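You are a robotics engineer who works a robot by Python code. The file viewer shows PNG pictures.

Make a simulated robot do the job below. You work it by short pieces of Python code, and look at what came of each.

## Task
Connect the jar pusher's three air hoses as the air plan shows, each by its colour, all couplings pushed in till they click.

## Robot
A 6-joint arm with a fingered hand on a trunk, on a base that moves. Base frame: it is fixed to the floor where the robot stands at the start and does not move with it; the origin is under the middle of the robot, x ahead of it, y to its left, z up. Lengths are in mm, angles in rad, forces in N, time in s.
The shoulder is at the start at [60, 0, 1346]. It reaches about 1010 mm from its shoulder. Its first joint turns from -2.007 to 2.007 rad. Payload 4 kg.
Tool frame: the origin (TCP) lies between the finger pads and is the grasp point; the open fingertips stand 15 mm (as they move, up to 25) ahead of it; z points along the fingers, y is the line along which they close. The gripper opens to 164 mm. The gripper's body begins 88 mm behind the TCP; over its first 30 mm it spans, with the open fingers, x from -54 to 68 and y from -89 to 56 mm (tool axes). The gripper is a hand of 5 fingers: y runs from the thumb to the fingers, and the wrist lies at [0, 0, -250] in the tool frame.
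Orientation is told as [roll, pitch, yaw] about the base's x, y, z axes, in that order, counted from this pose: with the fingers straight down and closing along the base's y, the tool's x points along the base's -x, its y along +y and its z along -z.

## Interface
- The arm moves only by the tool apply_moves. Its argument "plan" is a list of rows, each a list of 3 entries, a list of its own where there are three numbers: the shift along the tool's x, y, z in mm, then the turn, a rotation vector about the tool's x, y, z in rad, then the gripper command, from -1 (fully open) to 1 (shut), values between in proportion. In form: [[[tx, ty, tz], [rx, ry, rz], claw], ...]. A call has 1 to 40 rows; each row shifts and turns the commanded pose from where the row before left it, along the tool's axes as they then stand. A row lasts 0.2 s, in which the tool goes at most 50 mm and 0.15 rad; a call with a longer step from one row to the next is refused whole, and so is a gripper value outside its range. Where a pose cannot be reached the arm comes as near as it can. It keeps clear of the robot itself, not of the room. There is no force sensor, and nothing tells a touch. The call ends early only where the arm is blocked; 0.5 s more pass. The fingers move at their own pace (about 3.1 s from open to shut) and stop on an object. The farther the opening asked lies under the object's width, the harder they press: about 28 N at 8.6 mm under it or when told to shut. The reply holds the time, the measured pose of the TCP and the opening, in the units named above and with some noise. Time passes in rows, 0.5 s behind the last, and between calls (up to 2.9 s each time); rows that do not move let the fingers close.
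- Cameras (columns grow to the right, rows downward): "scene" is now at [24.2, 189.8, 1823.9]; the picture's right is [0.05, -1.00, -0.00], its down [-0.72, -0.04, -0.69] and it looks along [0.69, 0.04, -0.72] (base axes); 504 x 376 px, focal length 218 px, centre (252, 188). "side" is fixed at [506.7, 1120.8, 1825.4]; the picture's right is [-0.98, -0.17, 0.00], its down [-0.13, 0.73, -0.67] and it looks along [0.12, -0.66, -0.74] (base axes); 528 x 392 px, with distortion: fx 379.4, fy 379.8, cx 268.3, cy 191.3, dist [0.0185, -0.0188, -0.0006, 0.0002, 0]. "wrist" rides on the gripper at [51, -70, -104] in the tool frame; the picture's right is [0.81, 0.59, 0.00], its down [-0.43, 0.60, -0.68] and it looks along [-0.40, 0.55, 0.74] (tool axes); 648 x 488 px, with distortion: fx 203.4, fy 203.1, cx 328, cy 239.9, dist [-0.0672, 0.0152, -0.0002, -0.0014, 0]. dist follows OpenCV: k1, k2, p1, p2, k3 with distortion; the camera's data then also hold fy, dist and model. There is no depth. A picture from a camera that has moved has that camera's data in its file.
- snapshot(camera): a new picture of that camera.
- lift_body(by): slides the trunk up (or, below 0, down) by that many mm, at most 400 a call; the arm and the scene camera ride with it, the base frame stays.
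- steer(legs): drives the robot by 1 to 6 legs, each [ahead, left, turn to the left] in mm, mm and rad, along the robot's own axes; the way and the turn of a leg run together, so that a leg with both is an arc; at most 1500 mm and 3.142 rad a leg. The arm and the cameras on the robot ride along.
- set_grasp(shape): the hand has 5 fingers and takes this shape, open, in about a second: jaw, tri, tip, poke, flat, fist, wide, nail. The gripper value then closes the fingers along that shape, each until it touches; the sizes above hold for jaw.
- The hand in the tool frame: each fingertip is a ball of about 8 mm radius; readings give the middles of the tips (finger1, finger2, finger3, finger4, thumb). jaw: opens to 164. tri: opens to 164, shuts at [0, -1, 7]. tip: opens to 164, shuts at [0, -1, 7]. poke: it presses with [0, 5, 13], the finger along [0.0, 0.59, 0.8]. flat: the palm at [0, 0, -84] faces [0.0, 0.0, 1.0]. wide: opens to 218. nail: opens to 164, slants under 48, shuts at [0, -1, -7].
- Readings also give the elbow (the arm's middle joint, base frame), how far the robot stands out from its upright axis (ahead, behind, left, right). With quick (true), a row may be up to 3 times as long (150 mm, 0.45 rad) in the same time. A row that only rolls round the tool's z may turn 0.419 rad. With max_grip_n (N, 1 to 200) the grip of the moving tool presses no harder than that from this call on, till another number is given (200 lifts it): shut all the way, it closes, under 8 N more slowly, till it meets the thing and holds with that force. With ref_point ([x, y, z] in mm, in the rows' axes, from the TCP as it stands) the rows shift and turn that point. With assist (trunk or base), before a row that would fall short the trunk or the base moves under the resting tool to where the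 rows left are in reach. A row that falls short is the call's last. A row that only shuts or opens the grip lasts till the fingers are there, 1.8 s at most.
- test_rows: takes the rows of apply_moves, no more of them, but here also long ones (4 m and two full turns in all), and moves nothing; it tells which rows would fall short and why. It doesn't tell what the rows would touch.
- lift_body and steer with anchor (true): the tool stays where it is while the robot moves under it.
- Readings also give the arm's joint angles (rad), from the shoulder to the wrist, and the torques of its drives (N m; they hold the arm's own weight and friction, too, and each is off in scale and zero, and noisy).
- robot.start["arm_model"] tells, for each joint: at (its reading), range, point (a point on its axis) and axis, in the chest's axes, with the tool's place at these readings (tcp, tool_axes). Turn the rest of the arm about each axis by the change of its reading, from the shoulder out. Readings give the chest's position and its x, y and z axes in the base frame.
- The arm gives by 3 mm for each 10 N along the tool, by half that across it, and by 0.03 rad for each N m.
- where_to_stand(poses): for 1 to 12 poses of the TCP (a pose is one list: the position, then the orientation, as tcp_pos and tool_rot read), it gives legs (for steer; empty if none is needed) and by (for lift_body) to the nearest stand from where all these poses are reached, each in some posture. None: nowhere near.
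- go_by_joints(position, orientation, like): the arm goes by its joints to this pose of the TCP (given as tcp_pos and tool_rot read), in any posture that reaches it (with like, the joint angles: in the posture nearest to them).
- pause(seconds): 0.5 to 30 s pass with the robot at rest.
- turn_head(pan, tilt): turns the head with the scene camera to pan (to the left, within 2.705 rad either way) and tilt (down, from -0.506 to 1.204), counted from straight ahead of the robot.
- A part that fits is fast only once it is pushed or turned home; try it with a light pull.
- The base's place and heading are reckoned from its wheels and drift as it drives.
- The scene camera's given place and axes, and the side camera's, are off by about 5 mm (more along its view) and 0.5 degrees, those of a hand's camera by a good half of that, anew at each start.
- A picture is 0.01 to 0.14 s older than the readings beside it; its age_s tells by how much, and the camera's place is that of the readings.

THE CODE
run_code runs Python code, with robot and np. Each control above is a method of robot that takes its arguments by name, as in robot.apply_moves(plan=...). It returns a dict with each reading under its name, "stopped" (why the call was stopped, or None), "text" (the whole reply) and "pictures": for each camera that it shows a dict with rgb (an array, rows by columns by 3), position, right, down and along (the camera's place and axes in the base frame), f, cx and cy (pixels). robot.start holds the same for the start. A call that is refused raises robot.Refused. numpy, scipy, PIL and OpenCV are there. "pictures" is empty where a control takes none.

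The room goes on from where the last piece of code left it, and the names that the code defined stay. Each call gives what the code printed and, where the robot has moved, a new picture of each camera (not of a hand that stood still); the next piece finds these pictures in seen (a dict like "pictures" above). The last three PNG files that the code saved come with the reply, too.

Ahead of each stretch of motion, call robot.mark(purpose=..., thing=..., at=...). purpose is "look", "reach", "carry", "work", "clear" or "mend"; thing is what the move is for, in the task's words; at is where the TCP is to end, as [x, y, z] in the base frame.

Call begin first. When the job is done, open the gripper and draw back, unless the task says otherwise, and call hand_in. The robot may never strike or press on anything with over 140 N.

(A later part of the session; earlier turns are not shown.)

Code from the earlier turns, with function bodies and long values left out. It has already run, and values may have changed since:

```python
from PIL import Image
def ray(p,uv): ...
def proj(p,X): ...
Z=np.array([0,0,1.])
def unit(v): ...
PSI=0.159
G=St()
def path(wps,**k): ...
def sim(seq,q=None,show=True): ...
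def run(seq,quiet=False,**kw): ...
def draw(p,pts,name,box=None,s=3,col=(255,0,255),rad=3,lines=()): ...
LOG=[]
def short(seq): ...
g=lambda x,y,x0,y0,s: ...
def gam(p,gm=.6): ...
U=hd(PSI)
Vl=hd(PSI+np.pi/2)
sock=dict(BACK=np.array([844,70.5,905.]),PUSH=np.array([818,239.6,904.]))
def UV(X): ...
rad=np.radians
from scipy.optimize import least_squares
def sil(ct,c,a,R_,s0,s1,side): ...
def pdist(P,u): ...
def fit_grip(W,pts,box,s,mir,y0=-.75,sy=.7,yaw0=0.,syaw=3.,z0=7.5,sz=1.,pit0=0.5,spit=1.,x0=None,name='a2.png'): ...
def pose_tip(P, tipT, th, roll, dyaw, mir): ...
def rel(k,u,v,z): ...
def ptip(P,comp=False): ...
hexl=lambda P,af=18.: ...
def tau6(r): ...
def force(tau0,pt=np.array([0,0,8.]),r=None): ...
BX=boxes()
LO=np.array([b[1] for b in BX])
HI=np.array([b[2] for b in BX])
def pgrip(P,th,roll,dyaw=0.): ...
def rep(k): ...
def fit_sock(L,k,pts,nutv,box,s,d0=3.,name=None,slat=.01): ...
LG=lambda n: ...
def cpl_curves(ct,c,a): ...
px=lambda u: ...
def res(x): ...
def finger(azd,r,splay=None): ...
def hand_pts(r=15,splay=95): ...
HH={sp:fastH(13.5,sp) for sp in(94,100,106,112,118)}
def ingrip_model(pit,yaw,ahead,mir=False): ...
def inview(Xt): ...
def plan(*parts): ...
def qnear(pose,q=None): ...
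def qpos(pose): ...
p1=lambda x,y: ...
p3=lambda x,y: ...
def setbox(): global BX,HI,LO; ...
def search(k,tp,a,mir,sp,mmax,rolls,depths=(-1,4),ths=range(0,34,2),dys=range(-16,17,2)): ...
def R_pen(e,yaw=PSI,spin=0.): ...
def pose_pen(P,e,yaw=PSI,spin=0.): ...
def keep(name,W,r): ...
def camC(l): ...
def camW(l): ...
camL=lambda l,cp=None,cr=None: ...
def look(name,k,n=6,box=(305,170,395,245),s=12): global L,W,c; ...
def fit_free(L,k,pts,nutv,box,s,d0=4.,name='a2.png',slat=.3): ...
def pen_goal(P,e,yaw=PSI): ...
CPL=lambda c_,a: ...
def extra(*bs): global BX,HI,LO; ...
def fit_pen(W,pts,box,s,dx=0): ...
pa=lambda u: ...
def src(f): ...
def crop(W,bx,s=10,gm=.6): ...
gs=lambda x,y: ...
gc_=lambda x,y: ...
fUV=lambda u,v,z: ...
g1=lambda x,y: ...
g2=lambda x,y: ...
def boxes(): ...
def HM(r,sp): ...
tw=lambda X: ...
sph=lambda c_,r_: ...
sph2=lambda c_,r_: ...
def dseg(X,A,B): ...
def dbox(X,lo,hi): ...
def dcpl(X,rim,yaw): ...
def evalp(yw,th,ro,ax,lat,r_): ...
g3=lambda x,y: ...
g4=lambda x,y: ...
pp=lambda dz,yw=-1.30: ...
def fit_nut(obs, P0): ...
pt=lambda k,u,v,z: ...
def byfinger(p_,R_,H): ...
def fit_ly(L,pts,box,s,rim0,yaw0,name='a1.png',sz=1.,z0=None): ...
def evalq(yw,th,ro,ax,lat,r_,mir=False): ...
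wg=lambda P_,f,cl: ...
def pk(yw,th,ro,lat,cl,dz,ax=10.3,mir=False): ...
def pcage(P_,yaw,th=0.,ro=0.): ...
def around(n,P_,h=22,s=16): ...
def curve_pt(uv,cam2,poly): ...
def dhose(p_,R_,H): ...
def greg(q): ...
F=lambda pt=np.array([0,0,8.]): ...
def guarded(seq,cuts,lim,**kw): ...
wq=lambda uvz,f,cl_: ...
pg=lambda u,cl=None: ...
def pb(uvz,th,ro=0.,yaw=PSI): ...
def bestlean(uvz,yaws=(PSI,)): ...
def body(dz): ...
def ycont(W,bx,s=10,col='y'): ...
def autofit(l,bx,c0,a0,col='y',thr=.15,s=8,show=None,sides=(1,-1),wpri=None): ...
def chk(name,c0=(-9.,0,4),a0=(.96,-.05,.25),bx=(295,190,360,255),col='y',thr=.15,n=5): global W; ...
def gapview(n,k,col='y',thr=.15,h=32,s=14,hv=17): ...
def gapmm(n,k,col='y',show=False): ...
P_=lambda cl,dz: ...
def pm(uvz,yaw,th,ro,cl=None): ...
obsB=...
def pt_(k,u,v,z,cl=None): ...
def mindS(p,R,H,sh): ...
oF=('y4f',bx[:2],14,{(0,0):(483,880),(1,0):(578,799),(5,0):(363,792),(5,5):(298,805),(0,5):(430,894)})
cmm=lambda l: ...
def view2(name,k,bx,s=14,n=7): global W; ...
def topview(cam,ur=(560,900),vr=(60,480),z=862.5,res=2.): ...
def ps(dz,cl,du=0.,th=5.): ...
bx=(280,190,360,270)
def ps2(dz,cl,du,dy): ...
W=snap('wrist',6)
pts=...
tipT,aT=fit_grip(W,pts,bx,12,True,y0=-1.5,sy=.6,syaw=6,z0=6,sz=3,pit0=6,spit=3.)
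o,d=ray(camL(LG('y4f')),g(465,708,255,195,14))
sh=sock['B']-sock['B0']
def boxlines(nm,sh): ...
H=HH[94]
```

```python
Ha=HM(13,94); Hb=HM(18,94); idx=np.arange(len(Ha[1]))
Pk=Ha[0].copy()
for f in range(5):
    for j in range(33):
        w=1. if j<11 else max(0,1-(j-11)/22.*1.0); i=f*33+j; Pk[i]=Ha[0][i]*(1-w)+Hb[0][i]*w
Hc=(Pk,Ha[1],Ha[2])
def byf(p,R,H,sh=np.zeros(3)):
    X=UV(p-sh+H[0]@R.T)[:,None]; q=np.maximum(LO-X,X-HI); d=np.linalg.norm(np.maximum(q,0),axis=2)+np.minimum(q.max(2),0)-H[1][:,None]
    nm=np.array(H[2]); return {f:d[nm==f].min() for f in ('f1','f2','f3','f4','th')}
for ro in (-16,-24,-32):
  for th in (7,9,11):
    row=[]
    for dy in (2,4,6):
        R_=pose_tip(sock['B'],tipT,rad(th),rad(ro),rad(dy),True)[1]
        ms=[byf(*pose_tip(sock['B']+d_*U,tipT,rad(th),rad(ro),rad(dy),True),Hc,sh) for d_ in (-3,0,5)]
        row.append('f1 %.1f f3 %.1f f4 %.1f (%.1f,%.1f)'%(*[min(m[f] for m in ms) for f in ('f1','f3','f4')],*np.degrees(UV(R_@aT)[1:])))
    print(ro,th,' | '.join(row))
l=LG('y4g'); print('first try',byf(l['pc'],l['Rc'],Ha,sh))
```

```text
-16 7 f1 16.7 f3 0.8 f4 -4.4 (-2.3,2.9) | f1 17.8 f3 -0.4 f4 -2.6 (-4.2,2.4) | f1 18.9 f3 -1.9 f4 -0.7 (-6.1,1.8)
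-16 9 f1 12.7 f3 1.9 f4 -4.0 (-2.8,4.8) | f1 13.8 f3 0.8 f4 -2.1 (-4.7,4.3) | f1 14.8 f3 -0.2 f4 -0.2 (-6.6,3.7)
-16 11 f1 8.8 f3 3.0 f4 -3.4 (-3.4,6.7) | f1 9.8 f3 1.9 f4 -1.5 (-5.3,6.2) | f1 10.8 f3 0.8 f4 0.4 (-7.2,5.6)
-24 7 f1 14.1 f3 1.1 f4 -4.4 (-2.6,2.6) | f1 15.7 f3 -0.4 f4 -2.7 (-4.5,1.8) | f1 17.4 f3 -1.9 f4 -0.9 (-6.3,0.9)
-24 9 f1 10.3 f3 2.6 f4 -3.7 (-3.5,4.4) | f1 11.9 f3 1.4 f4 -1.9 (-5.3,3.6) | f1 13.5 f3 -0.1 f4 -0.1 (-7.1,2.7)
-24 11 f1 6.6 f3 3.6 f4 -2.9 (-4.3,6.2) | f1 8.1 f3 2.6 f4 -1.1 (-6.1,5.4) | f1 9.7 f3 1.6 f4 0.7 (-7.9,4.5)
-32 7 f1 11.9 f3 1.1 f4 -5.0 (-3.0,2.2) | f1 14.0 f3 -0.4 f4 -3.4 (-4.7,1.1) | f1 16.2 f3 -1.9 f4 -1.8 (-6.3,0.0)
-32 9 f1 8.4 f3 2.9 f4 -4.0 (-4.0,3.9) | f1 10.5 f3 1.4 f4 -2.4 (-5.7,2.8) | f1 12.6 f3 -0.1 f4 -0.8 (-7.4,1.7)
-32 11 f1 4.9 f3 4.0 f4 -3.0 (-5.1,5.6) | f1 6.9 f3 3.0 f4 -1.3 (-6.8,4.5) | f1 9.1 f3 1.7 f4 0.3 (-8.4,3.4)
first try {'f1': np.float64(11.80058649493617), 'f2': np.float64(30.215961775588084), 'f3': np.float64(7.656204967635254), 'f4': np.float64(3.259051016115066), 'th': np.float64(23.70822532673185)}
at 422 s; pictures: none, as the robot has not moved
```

```python
ORI=(rad(9),rad(-24),rad(4.5)); MIR=True
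wp=[pm((733,298,893),PSI-.02,6.5,-8),pt_('B',-62,-13,1),pt_('B',-26,-11,0),pt_('B',-8,-3,0)]
seq=path(wp,v=14,w=.06,ramp=2); sim(seq); print([round(min(byf(p,R,Hc,sh).values())) for p,R,c in seq]); print(short(seq))
robot.mark(purpose='carry',thing='yellow coupling to valve port B',at=seq[-1][0].tolist())
run(seq,max_grip_n=14)
bx=(255,200,355,280); view2('y4o','B',bx)
l=LOG[-1]; print([np.round((proj(camL(l),p)-np.array(bx[:2])+.5)*14-.5).tolist() for p in hexl(sock['B'],16)[:6]])
```

```text
rows 14 end q [-0.35  0.51  2.17  1.09  0.43 -2.27] min margins [1.28 0.71 0.22 1.61 0.99 0.55] max step [0.04 0.03 0.04 0.23 0.04 0.25]
[6, 9, 12, 13, 14, 14, 14, 14, 13, 12, 11, 8, 4, 2]
every row is in reach
t 425.0 p [750.3 419.4 910. ] err [1.3 1.8 2.3] rot err mrad [-1.6 -0.3 -1.8] open 24.5
 tips [[88.9, -28.6, 5.2], [6.5, 11.1, 2.1], [-8.3, 10.6, 4.2], [-88.9, -29.2, 5.8], [-0.3, -13.6, 3.3]]
 q [-0.353, 0.508, 0.0, 2.169, 1.073, 0.428, -2.251] tau [-0.17, -19.6, 1.18, -4.3, 0.26, 0.04, -0.19]
F [-0.17  0.25 -0.2 ] tip cmd [-8. -3.  0.]
[[452.0, 853.0], [558.0, 793.0], [543.0, 640.0], [424.0, 536.0], [311.0, 583.0], [322.0, 746.0]]
at 425 s; pictures: scene, wrist, side, a1.png, a2.png
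```

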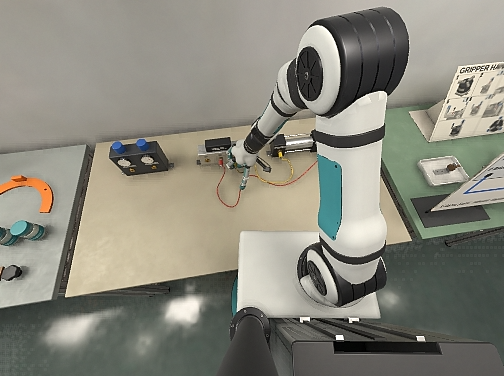

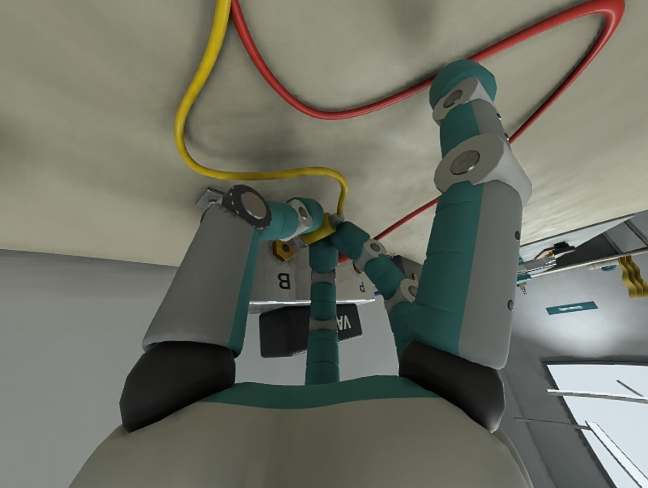

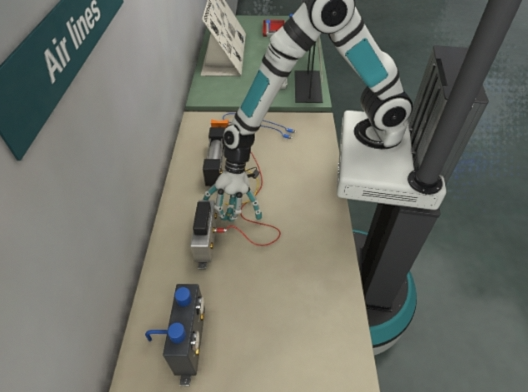

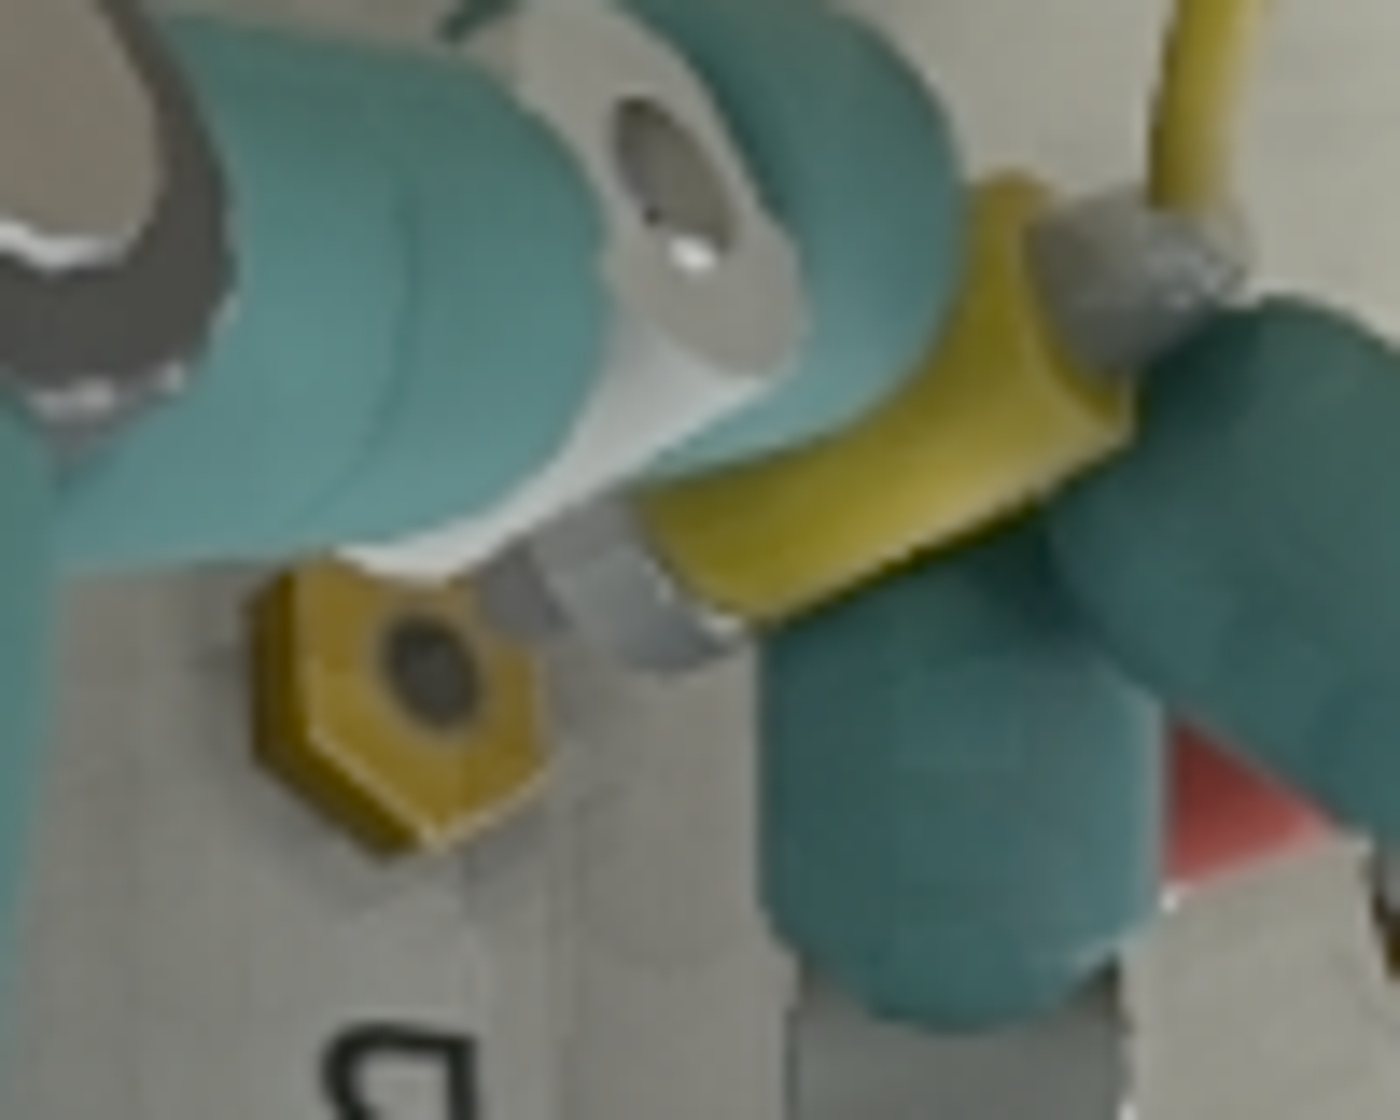

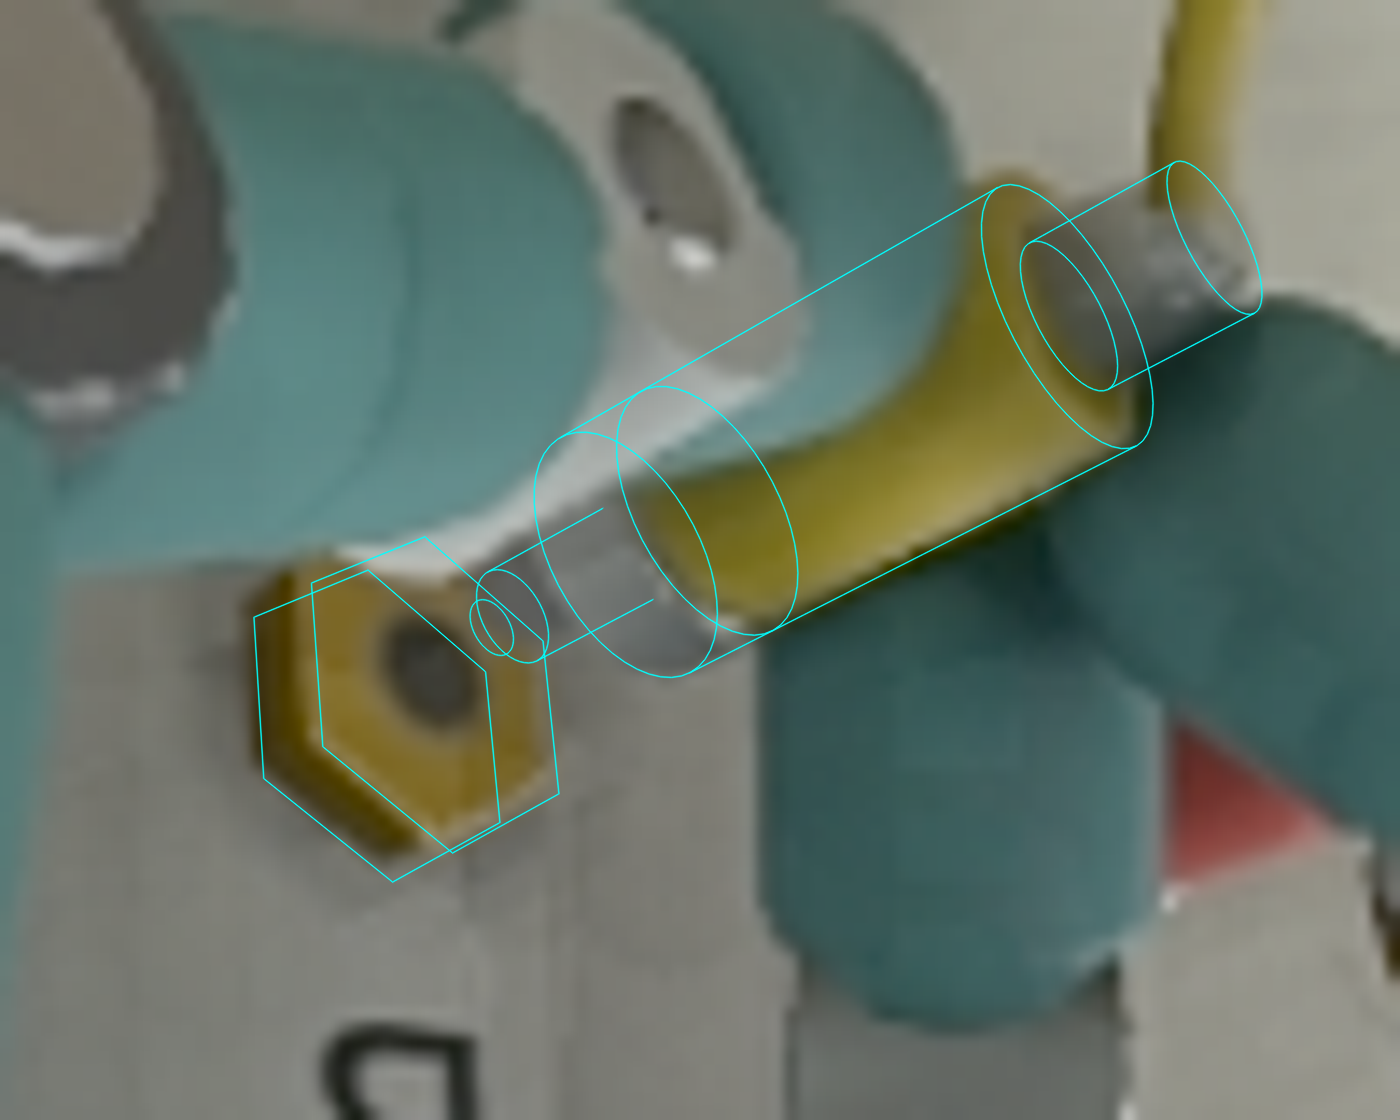

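```python
pts={'s':[(800,608),(900,560),(1000,510),(1100,455)],'front':[(640,500),(672,565),(735,618)],'rim':[(985,240),(1000,310),(1040,385),(1090,435),(1012,173),(1137,405)],'collar':[(562,600),(615,660),(665,674)],'n':[(545,635)],'tip0':[(478,595),(510,637)],'bbase':[(1025,235),(1045,315),(1100,370)]}
t2,a2=fit_grip(W,pts,bx,14,True,y0=-1.4,sy=.6,syaw=6,z0=7.5,sz=3,pit0=5,spit=3.)
oO=('y4o',bx[:2],14,{(0,0):(434,845),(1,0):(555,773),(5,0):(306,731),(4,0):(295,570),(5,5):(252,755),(0,5):(385,860),(4,5):(245,600)})
P2=fit_nut([oO],sock['B']); P1=fit_nut(obsB+[oF,oO],sock['B'])
l=LG('y4o'); cm=camL(l); o,d=ray(cm,g(431,670,*bx[:2],14)); print('LOS',UV(d))
for P in (sock['B'],P1,P2): t=(P-o)@d; print(round(t,1),UV(o+t*d))
print('tip',UV(G.pc+G.Rc@t2),'old',UV(G.pc+G.Rc@tipT), np.degrees(UV(G.Rc@a2)[1:]))
```

```text
rim [ 7.33 -1.39  7.48] pitch 3.8 yaw 0.3 tip [-29.28  -1.19   9.93] rms px 0.51
shift [-0.07 -0.74 -0.79] rms 0.36 sd [1.22 0.99 0.62]
shift [-1.4  -0.97 -0.59] rms 0.94 sd [0.18 0.1  0.1 ]
LOS [ 0.7   0.6  -0.38]
156.4 [843.47 294.96 901.33]
155.0 [842.54 294.15 901.85]
156.2 [843.33 294.84 901.41]
tip [835.97 292.71 901.51] old [835.63 292.44 902.39] [-5.9  3. ]
at 425 s; pictures: a2.png
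```

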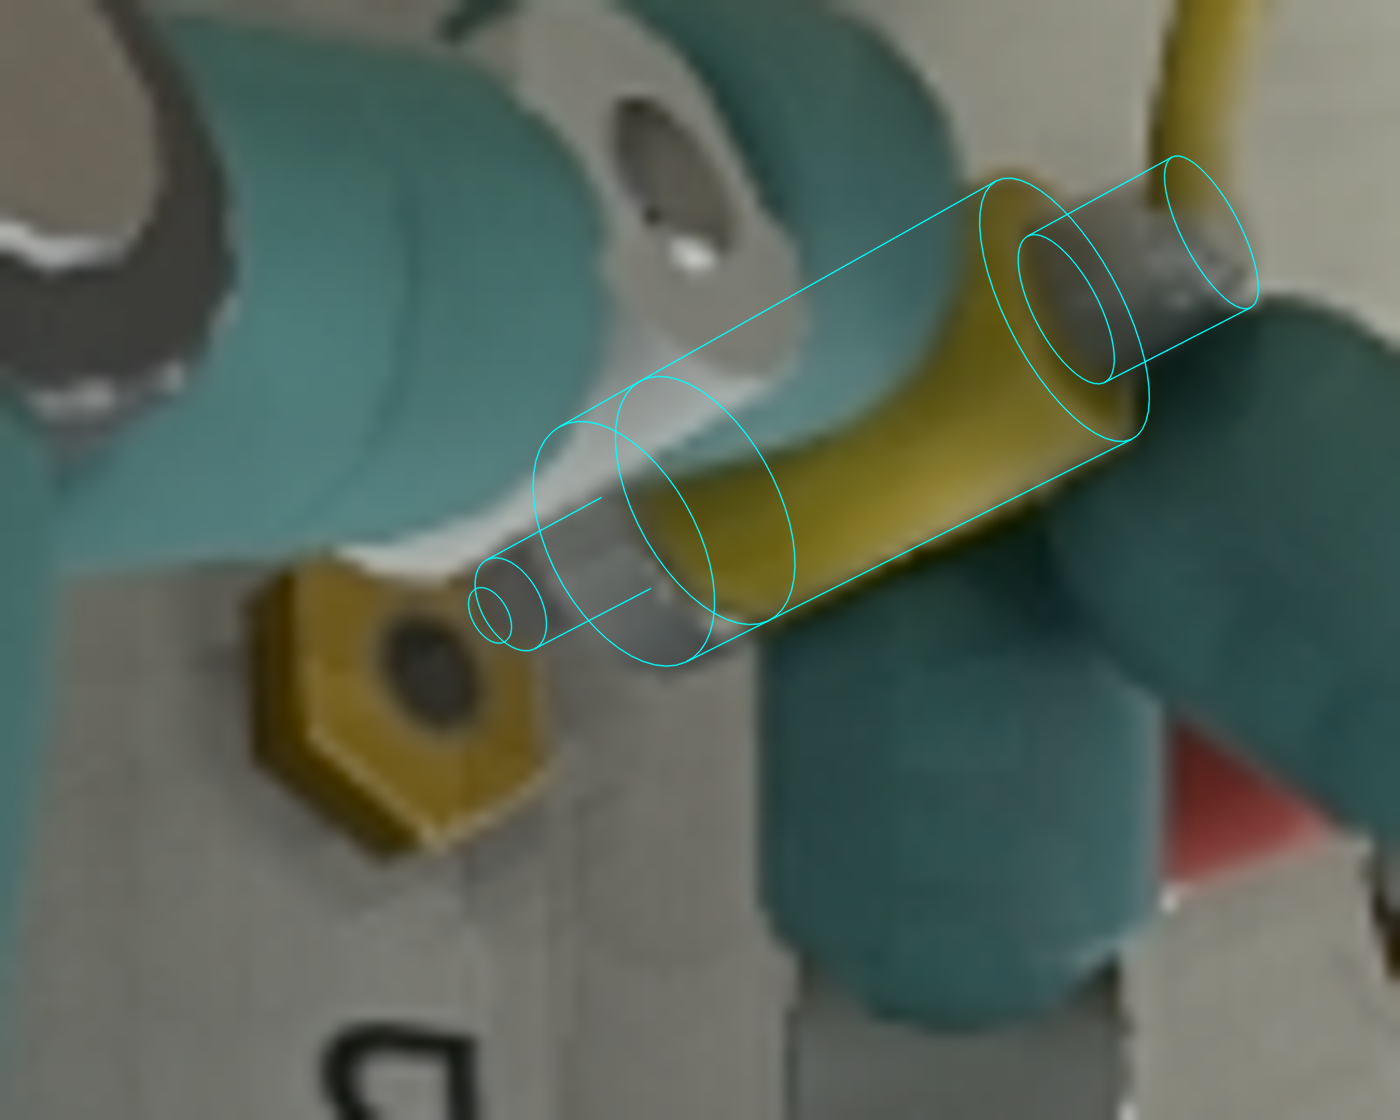

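```python
tipT=t2+np.array([0,0,.4]); aT=a2; sock['B']=fUV(843.5,295.2,901.0)
robot.mark(purpose='work',thing='yellow coupling into valve port B',at=pt_('B',19,0,0)[0].tolist())
seq=[pt_('B',-6,-1.3,.3),pt_('B',-3.8,0,0),pt_('B',-1.6,0,0),pt_('B',.6,0,0),pt_('B',2.8,0,0),pt_('B',4.5,0,0)]
run(seq,max_grip_n=14)
view2('y4p','B',bx)
```

```text
t 426.6 p [759.  422.5 909.7] err [-1.4  0.7  2.1] rot err mrad [ 0.3  1.8 -0.6] open 21.7
 tips [[88.9, -28.6, 5.2], [8.8, 9.6, 2.5], [-7.4, 11.8, 3.9], [-88.7, -29.5, 3.3], [0.1, -12.8, 3.9]]
 q [-0.351, 0.527, 0.0, 2.131, 1.037, 0.438, -2.213] tau [1.07, -19.94, 1.05, -7.0, 0.4, -0.45, -0.27]
F [ 2.88  0.29 -0.1 ] tip cmd [4.5 0.  0. ]
at 427 s; pictures: scene, wrist, side, a1.png, a2.png
```

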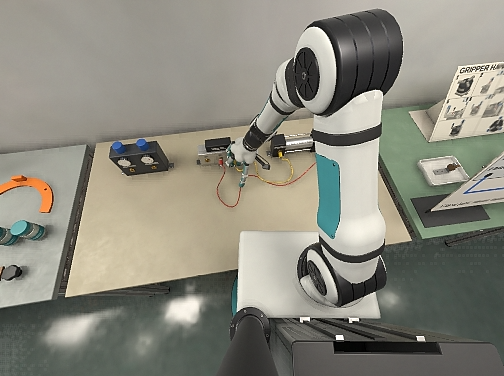

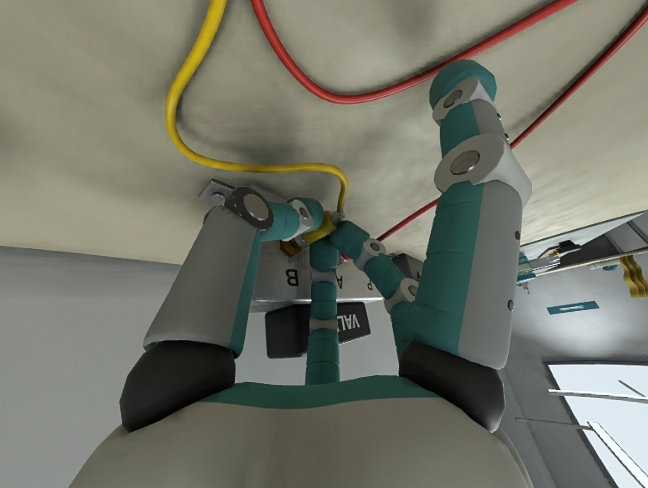

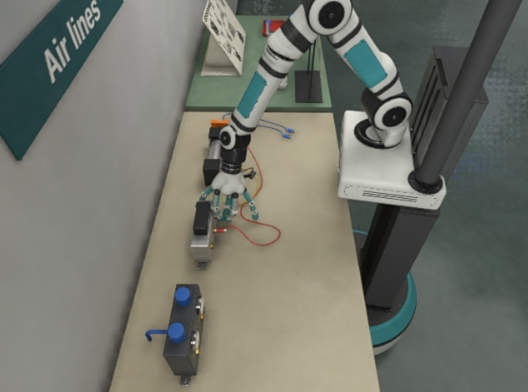

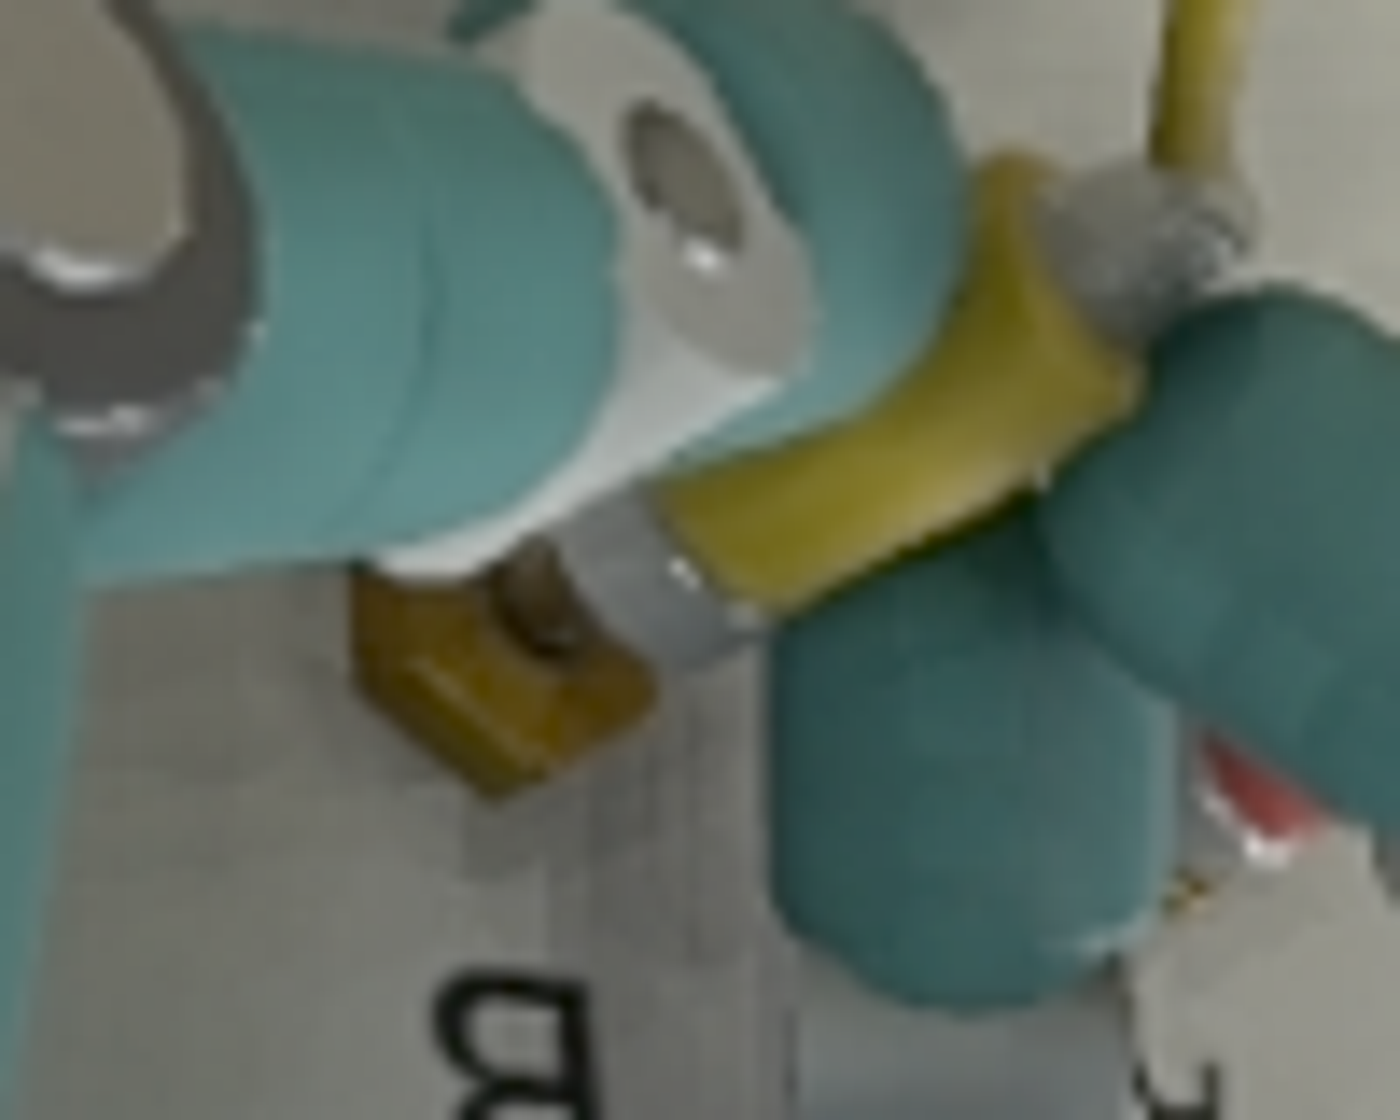

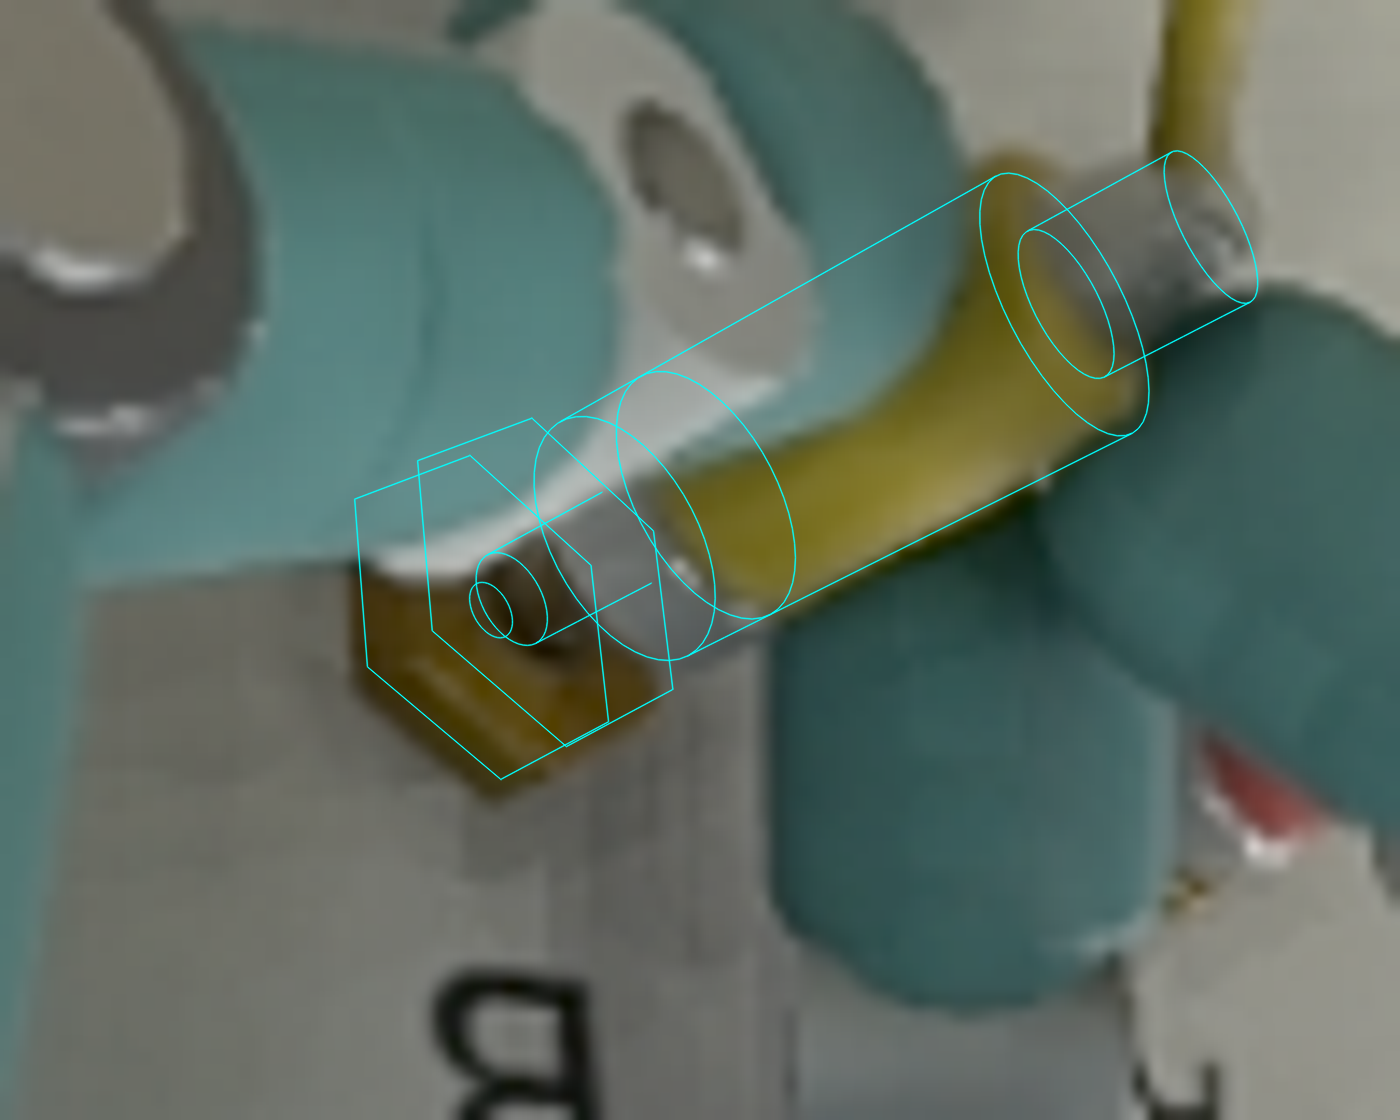

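```python
seq=[pt_('B',5.8,-.4,.8),pt_('B',7.8,-.8,1.4),pt_('B',9.8,-1,1.7),pt_('B',10.5,-1,1.7),pt_('B',9,-1,1.7),pt_('B',6.5,-1,1.5)]
run(seq,max_grip_n=14)
view2('y4q','B',bx)
```

```text
t 428.1 p [762.4 422.8 911. ] err [-0.2  1.7  1.9] rot err mrad [0.3 3.8 0.4] open 20.9
 tips [[88.9, -28.6, 5.2], [8.8, 9.6, 2.5], [-7.6, 9.9, 4.2], [-88.8, -28.5, 4.9], [0.1, -12.8, 3.9]]
 q [-0.349, 0.529, 0.0, 2.124, 1.023, 0.445, -2.199] tau [1.87, -20.52, 0.85, -6.55, 0.51, -0.83, -0.25]
F [ 3.44 -1.06 -0.1 ] tip cmd [ 6.5 -1.   1.5]
at 428 s; pictures: scene, wrist, side, a1.png, a2.png
```

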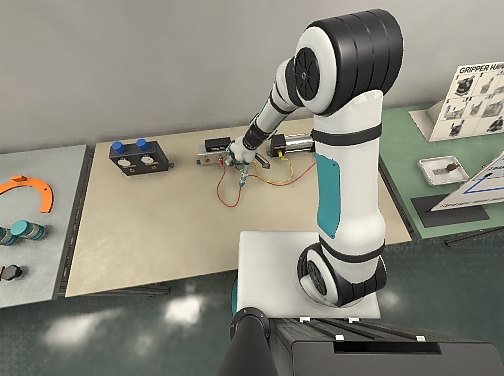

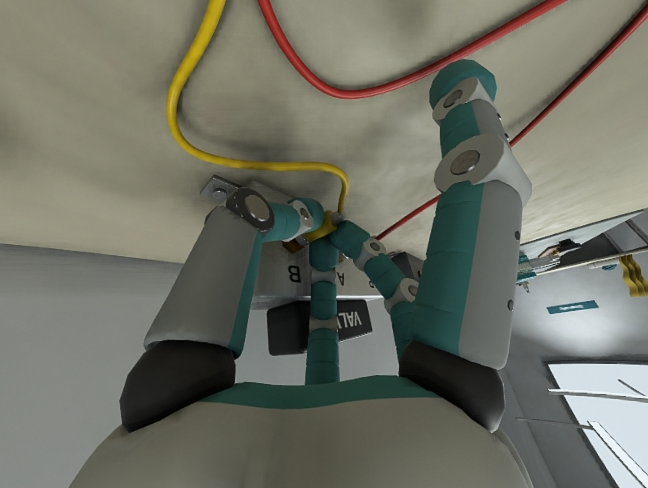

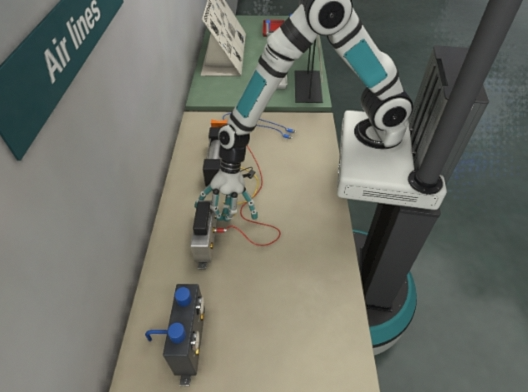

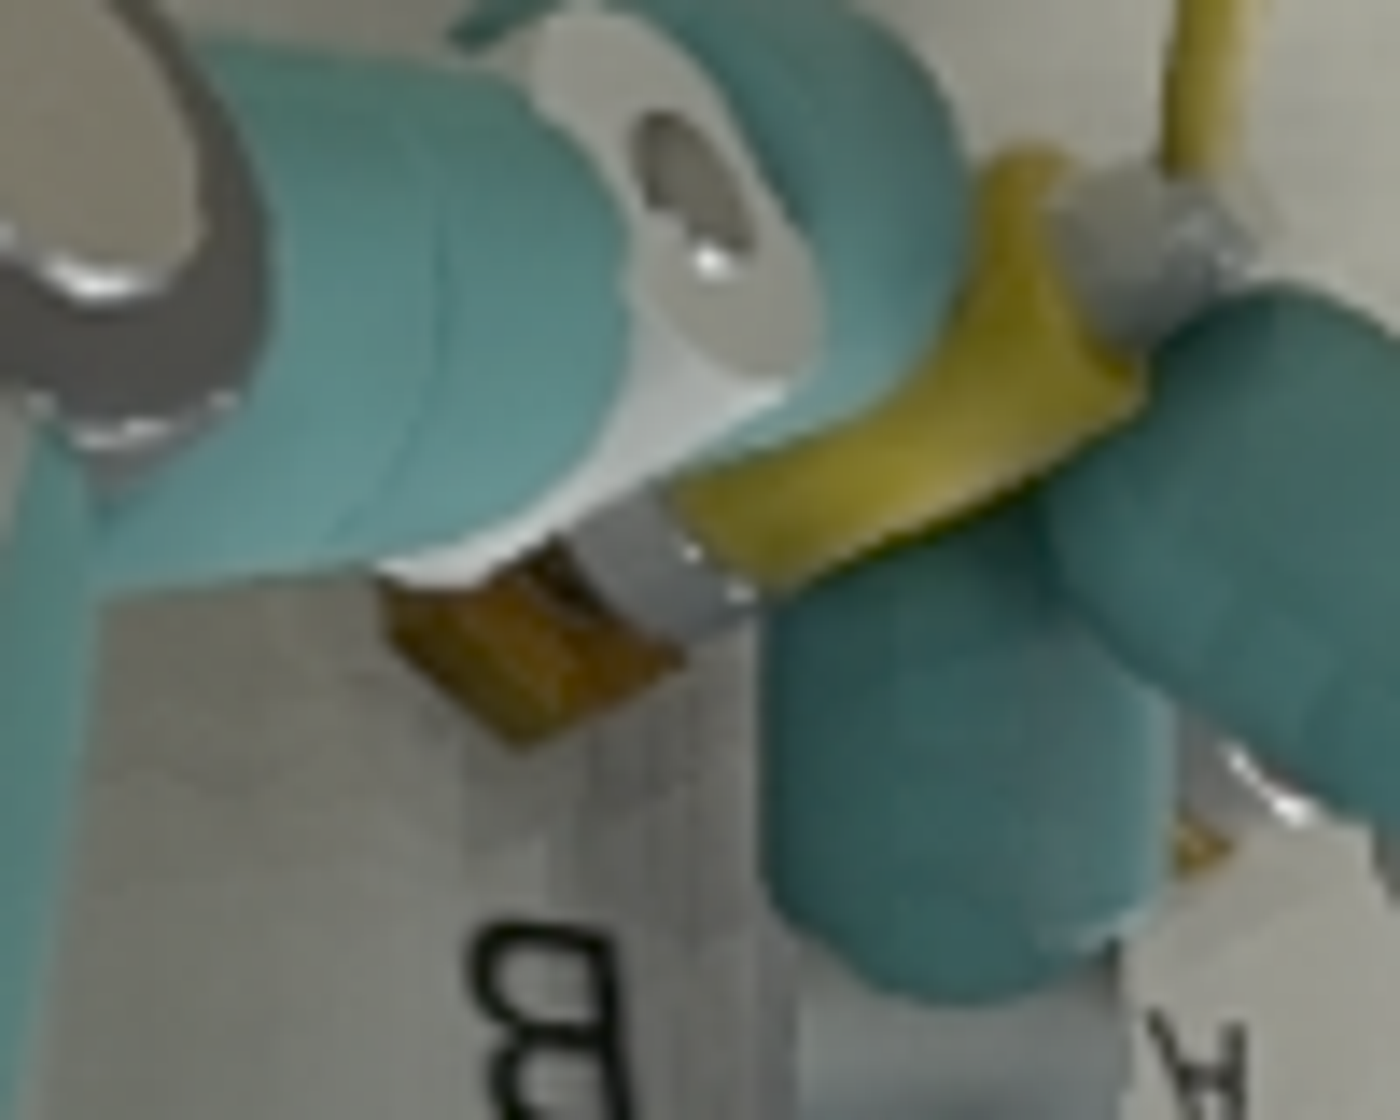

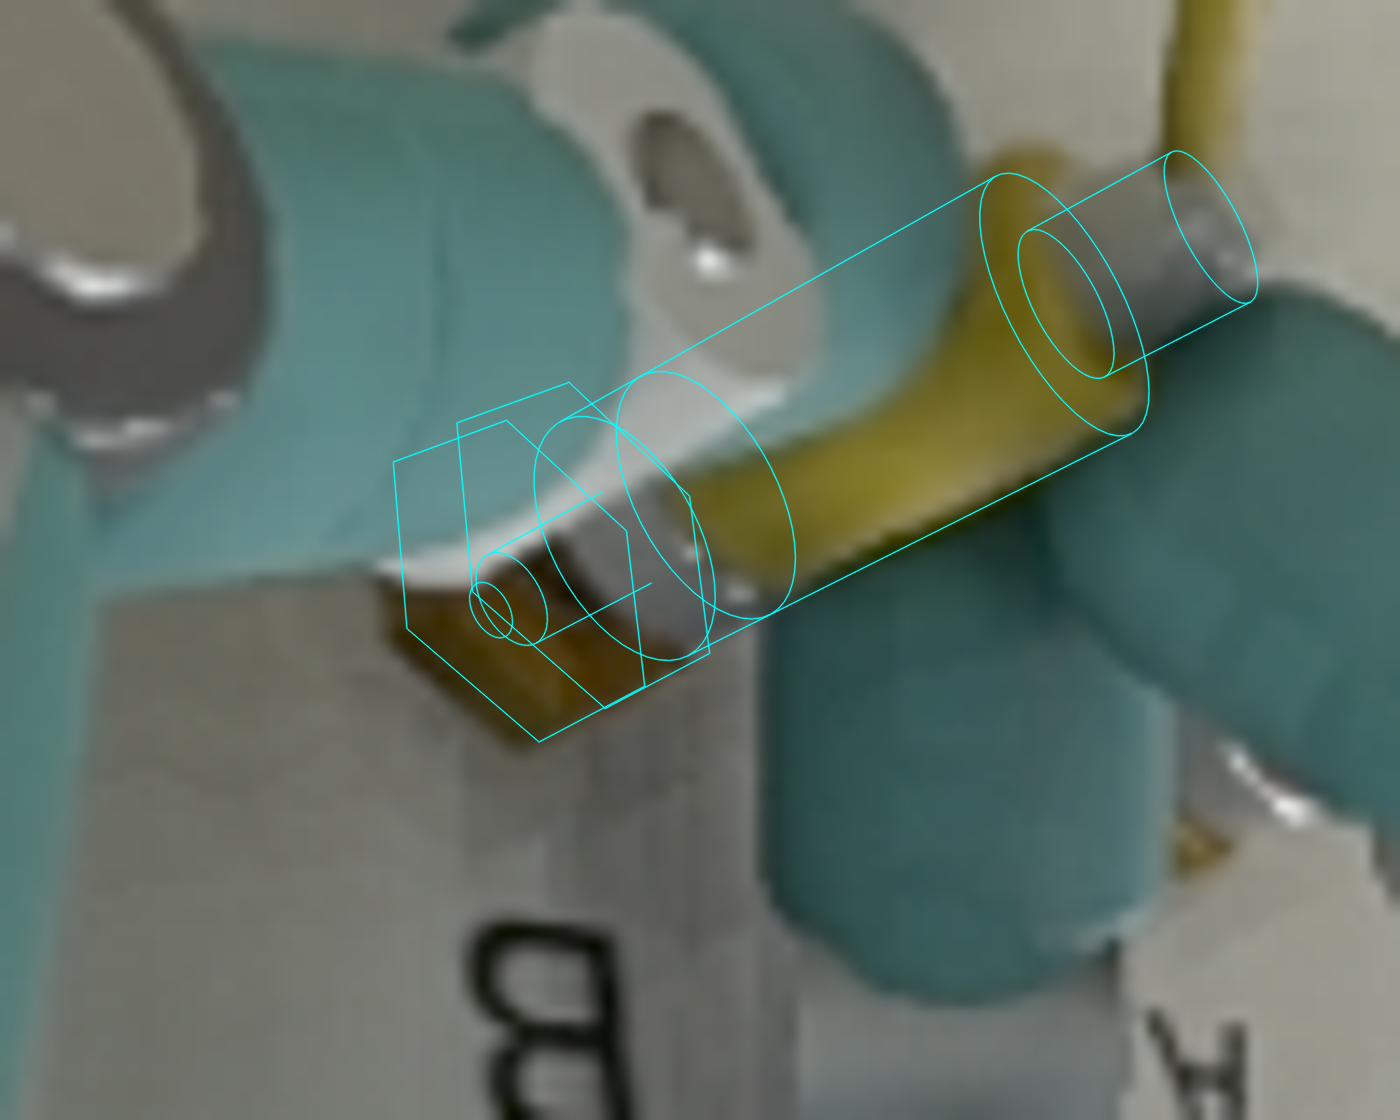

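```python
def fit_in(L,k,pts,nv,box,s,d0=4.,name='a2.png',sp=1.5,slat=.3,t0=(0,0),st=8.):
    cam=camL(L); P0=sock[k]; px=lambda u:np.array(g(*u,box[0],box[1],s)); Lt=36.7
    def ca(x):
        P=P0+x[3:6]; a=unit(U+x[1]*Vl+x[2]*Z); return P+x[6]*Vl+x[7]*Z+(x[0]-Lt)*a,a,P
    def res(x):
        c_,a,P=ca(x); C=cpl_curves(cam,c_,a); o=[]
        for kk,L_ in pts.items():
            Ps=[proj(cam,C[kk+t]) for t in('+1','-1')] if kk in('s','n','b') else [proj(cam,C[kk])]
            o+=[min(pdist(Q_,px(u)) for Q_ in Ps)/.5 for u in L_]
        for (i,dep),u in nv.items(): o+=list((proj(cam,hexl(P+dep*U,16)[i])-px(u))/.4)
        return np.r_[o,x[3:6]/sp,x[6:]/slat,(np.degrees(x[1:3])-t0)/st]
    f=least_squares(res,[d0,rad(t0[0]),rad(t0[1]),0,0,0,0,0],x_scale=[1,.05,.05,1,1,1,1,1]); c_,a,P=ca(f.x)
    rt=L['Rc'].T@(c_-L['pc']); at=L['Rc'].T@a
    print(L['name'],'depth %.1f'%f.x[0],'dir',np.degrees(f.x[1:3]),'shift',UV(f.x[3:6]),'rim tool',rt,'a tool',at,'cost %.1f'%f.cost)
    if name: draw(gam(cam,.5),[],name,box,s,lines=list(cpl_curves(cam,c_,a).values())+[hexl(P,16),hexl(P+5*U,16)],col=(0,255,255))
    return c_,a,P
ptsq={'s':[(820,570),(920,525),(1020,470),(1110,418)],'front':[(668,490),(705,550),(760,590)],'rim':[(1000,220),(1020,300),(1060,370),(1105,410),(1030,147),(1148,375)],'collar':[(565,540),(600,595),(650,635),(690,645)],'bbase':[(1050,215),(1070,290),(1125,345)]}
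cq,aq,Pq=fit_in(LG('y4q'),'B',ptsq,{(1,0):(688,660),(0,5):(522,752),(5,5):(386,636)},bx,14,t0=(-5,4))
ptsp={'s':[(820,592),(920,540),(1020,480),(1100,430)],'front':[(660,495),(700,565),(760,612)],'rim':[(985,230),(1005,310),(1050,385),(1095,420),(1015,150),(1142,385)],'collar':[(552,545),(590,615),(640,662),(690,670)],'bbase':[(1035,220),(1060,295),(1115,345)]}
fit_in(LG('y4p'),'B',ptsp,{(1,0):(660,708),(0,5):(492,803),(5,5):(352,683),(5,0):(412,657),(0,0):(548,772)},bx,14,t0=(-5,4),name='a3.png')
Image.fromarray(crop(W,(275,228,315,260),36,.4)).save('a1.png')
```

```text
y4q depth 4.9 dir [-7.26  3.65] shift [ 1.61  0.16 -0.15] rim tool [ 7.66 -0.76 10.01] a tool [-1.   -0.01  0.05] cost 14.6
y4p depth 2.3 dir [-4.87  4.87] shift [1.63 0.38 0.55] rim tool [ 7.89 -1.97  8.01] a tool [-1.    0.04  0.05] cost 25.7
at 428 s; pictures: a2.png, a3.png, a1.png
```

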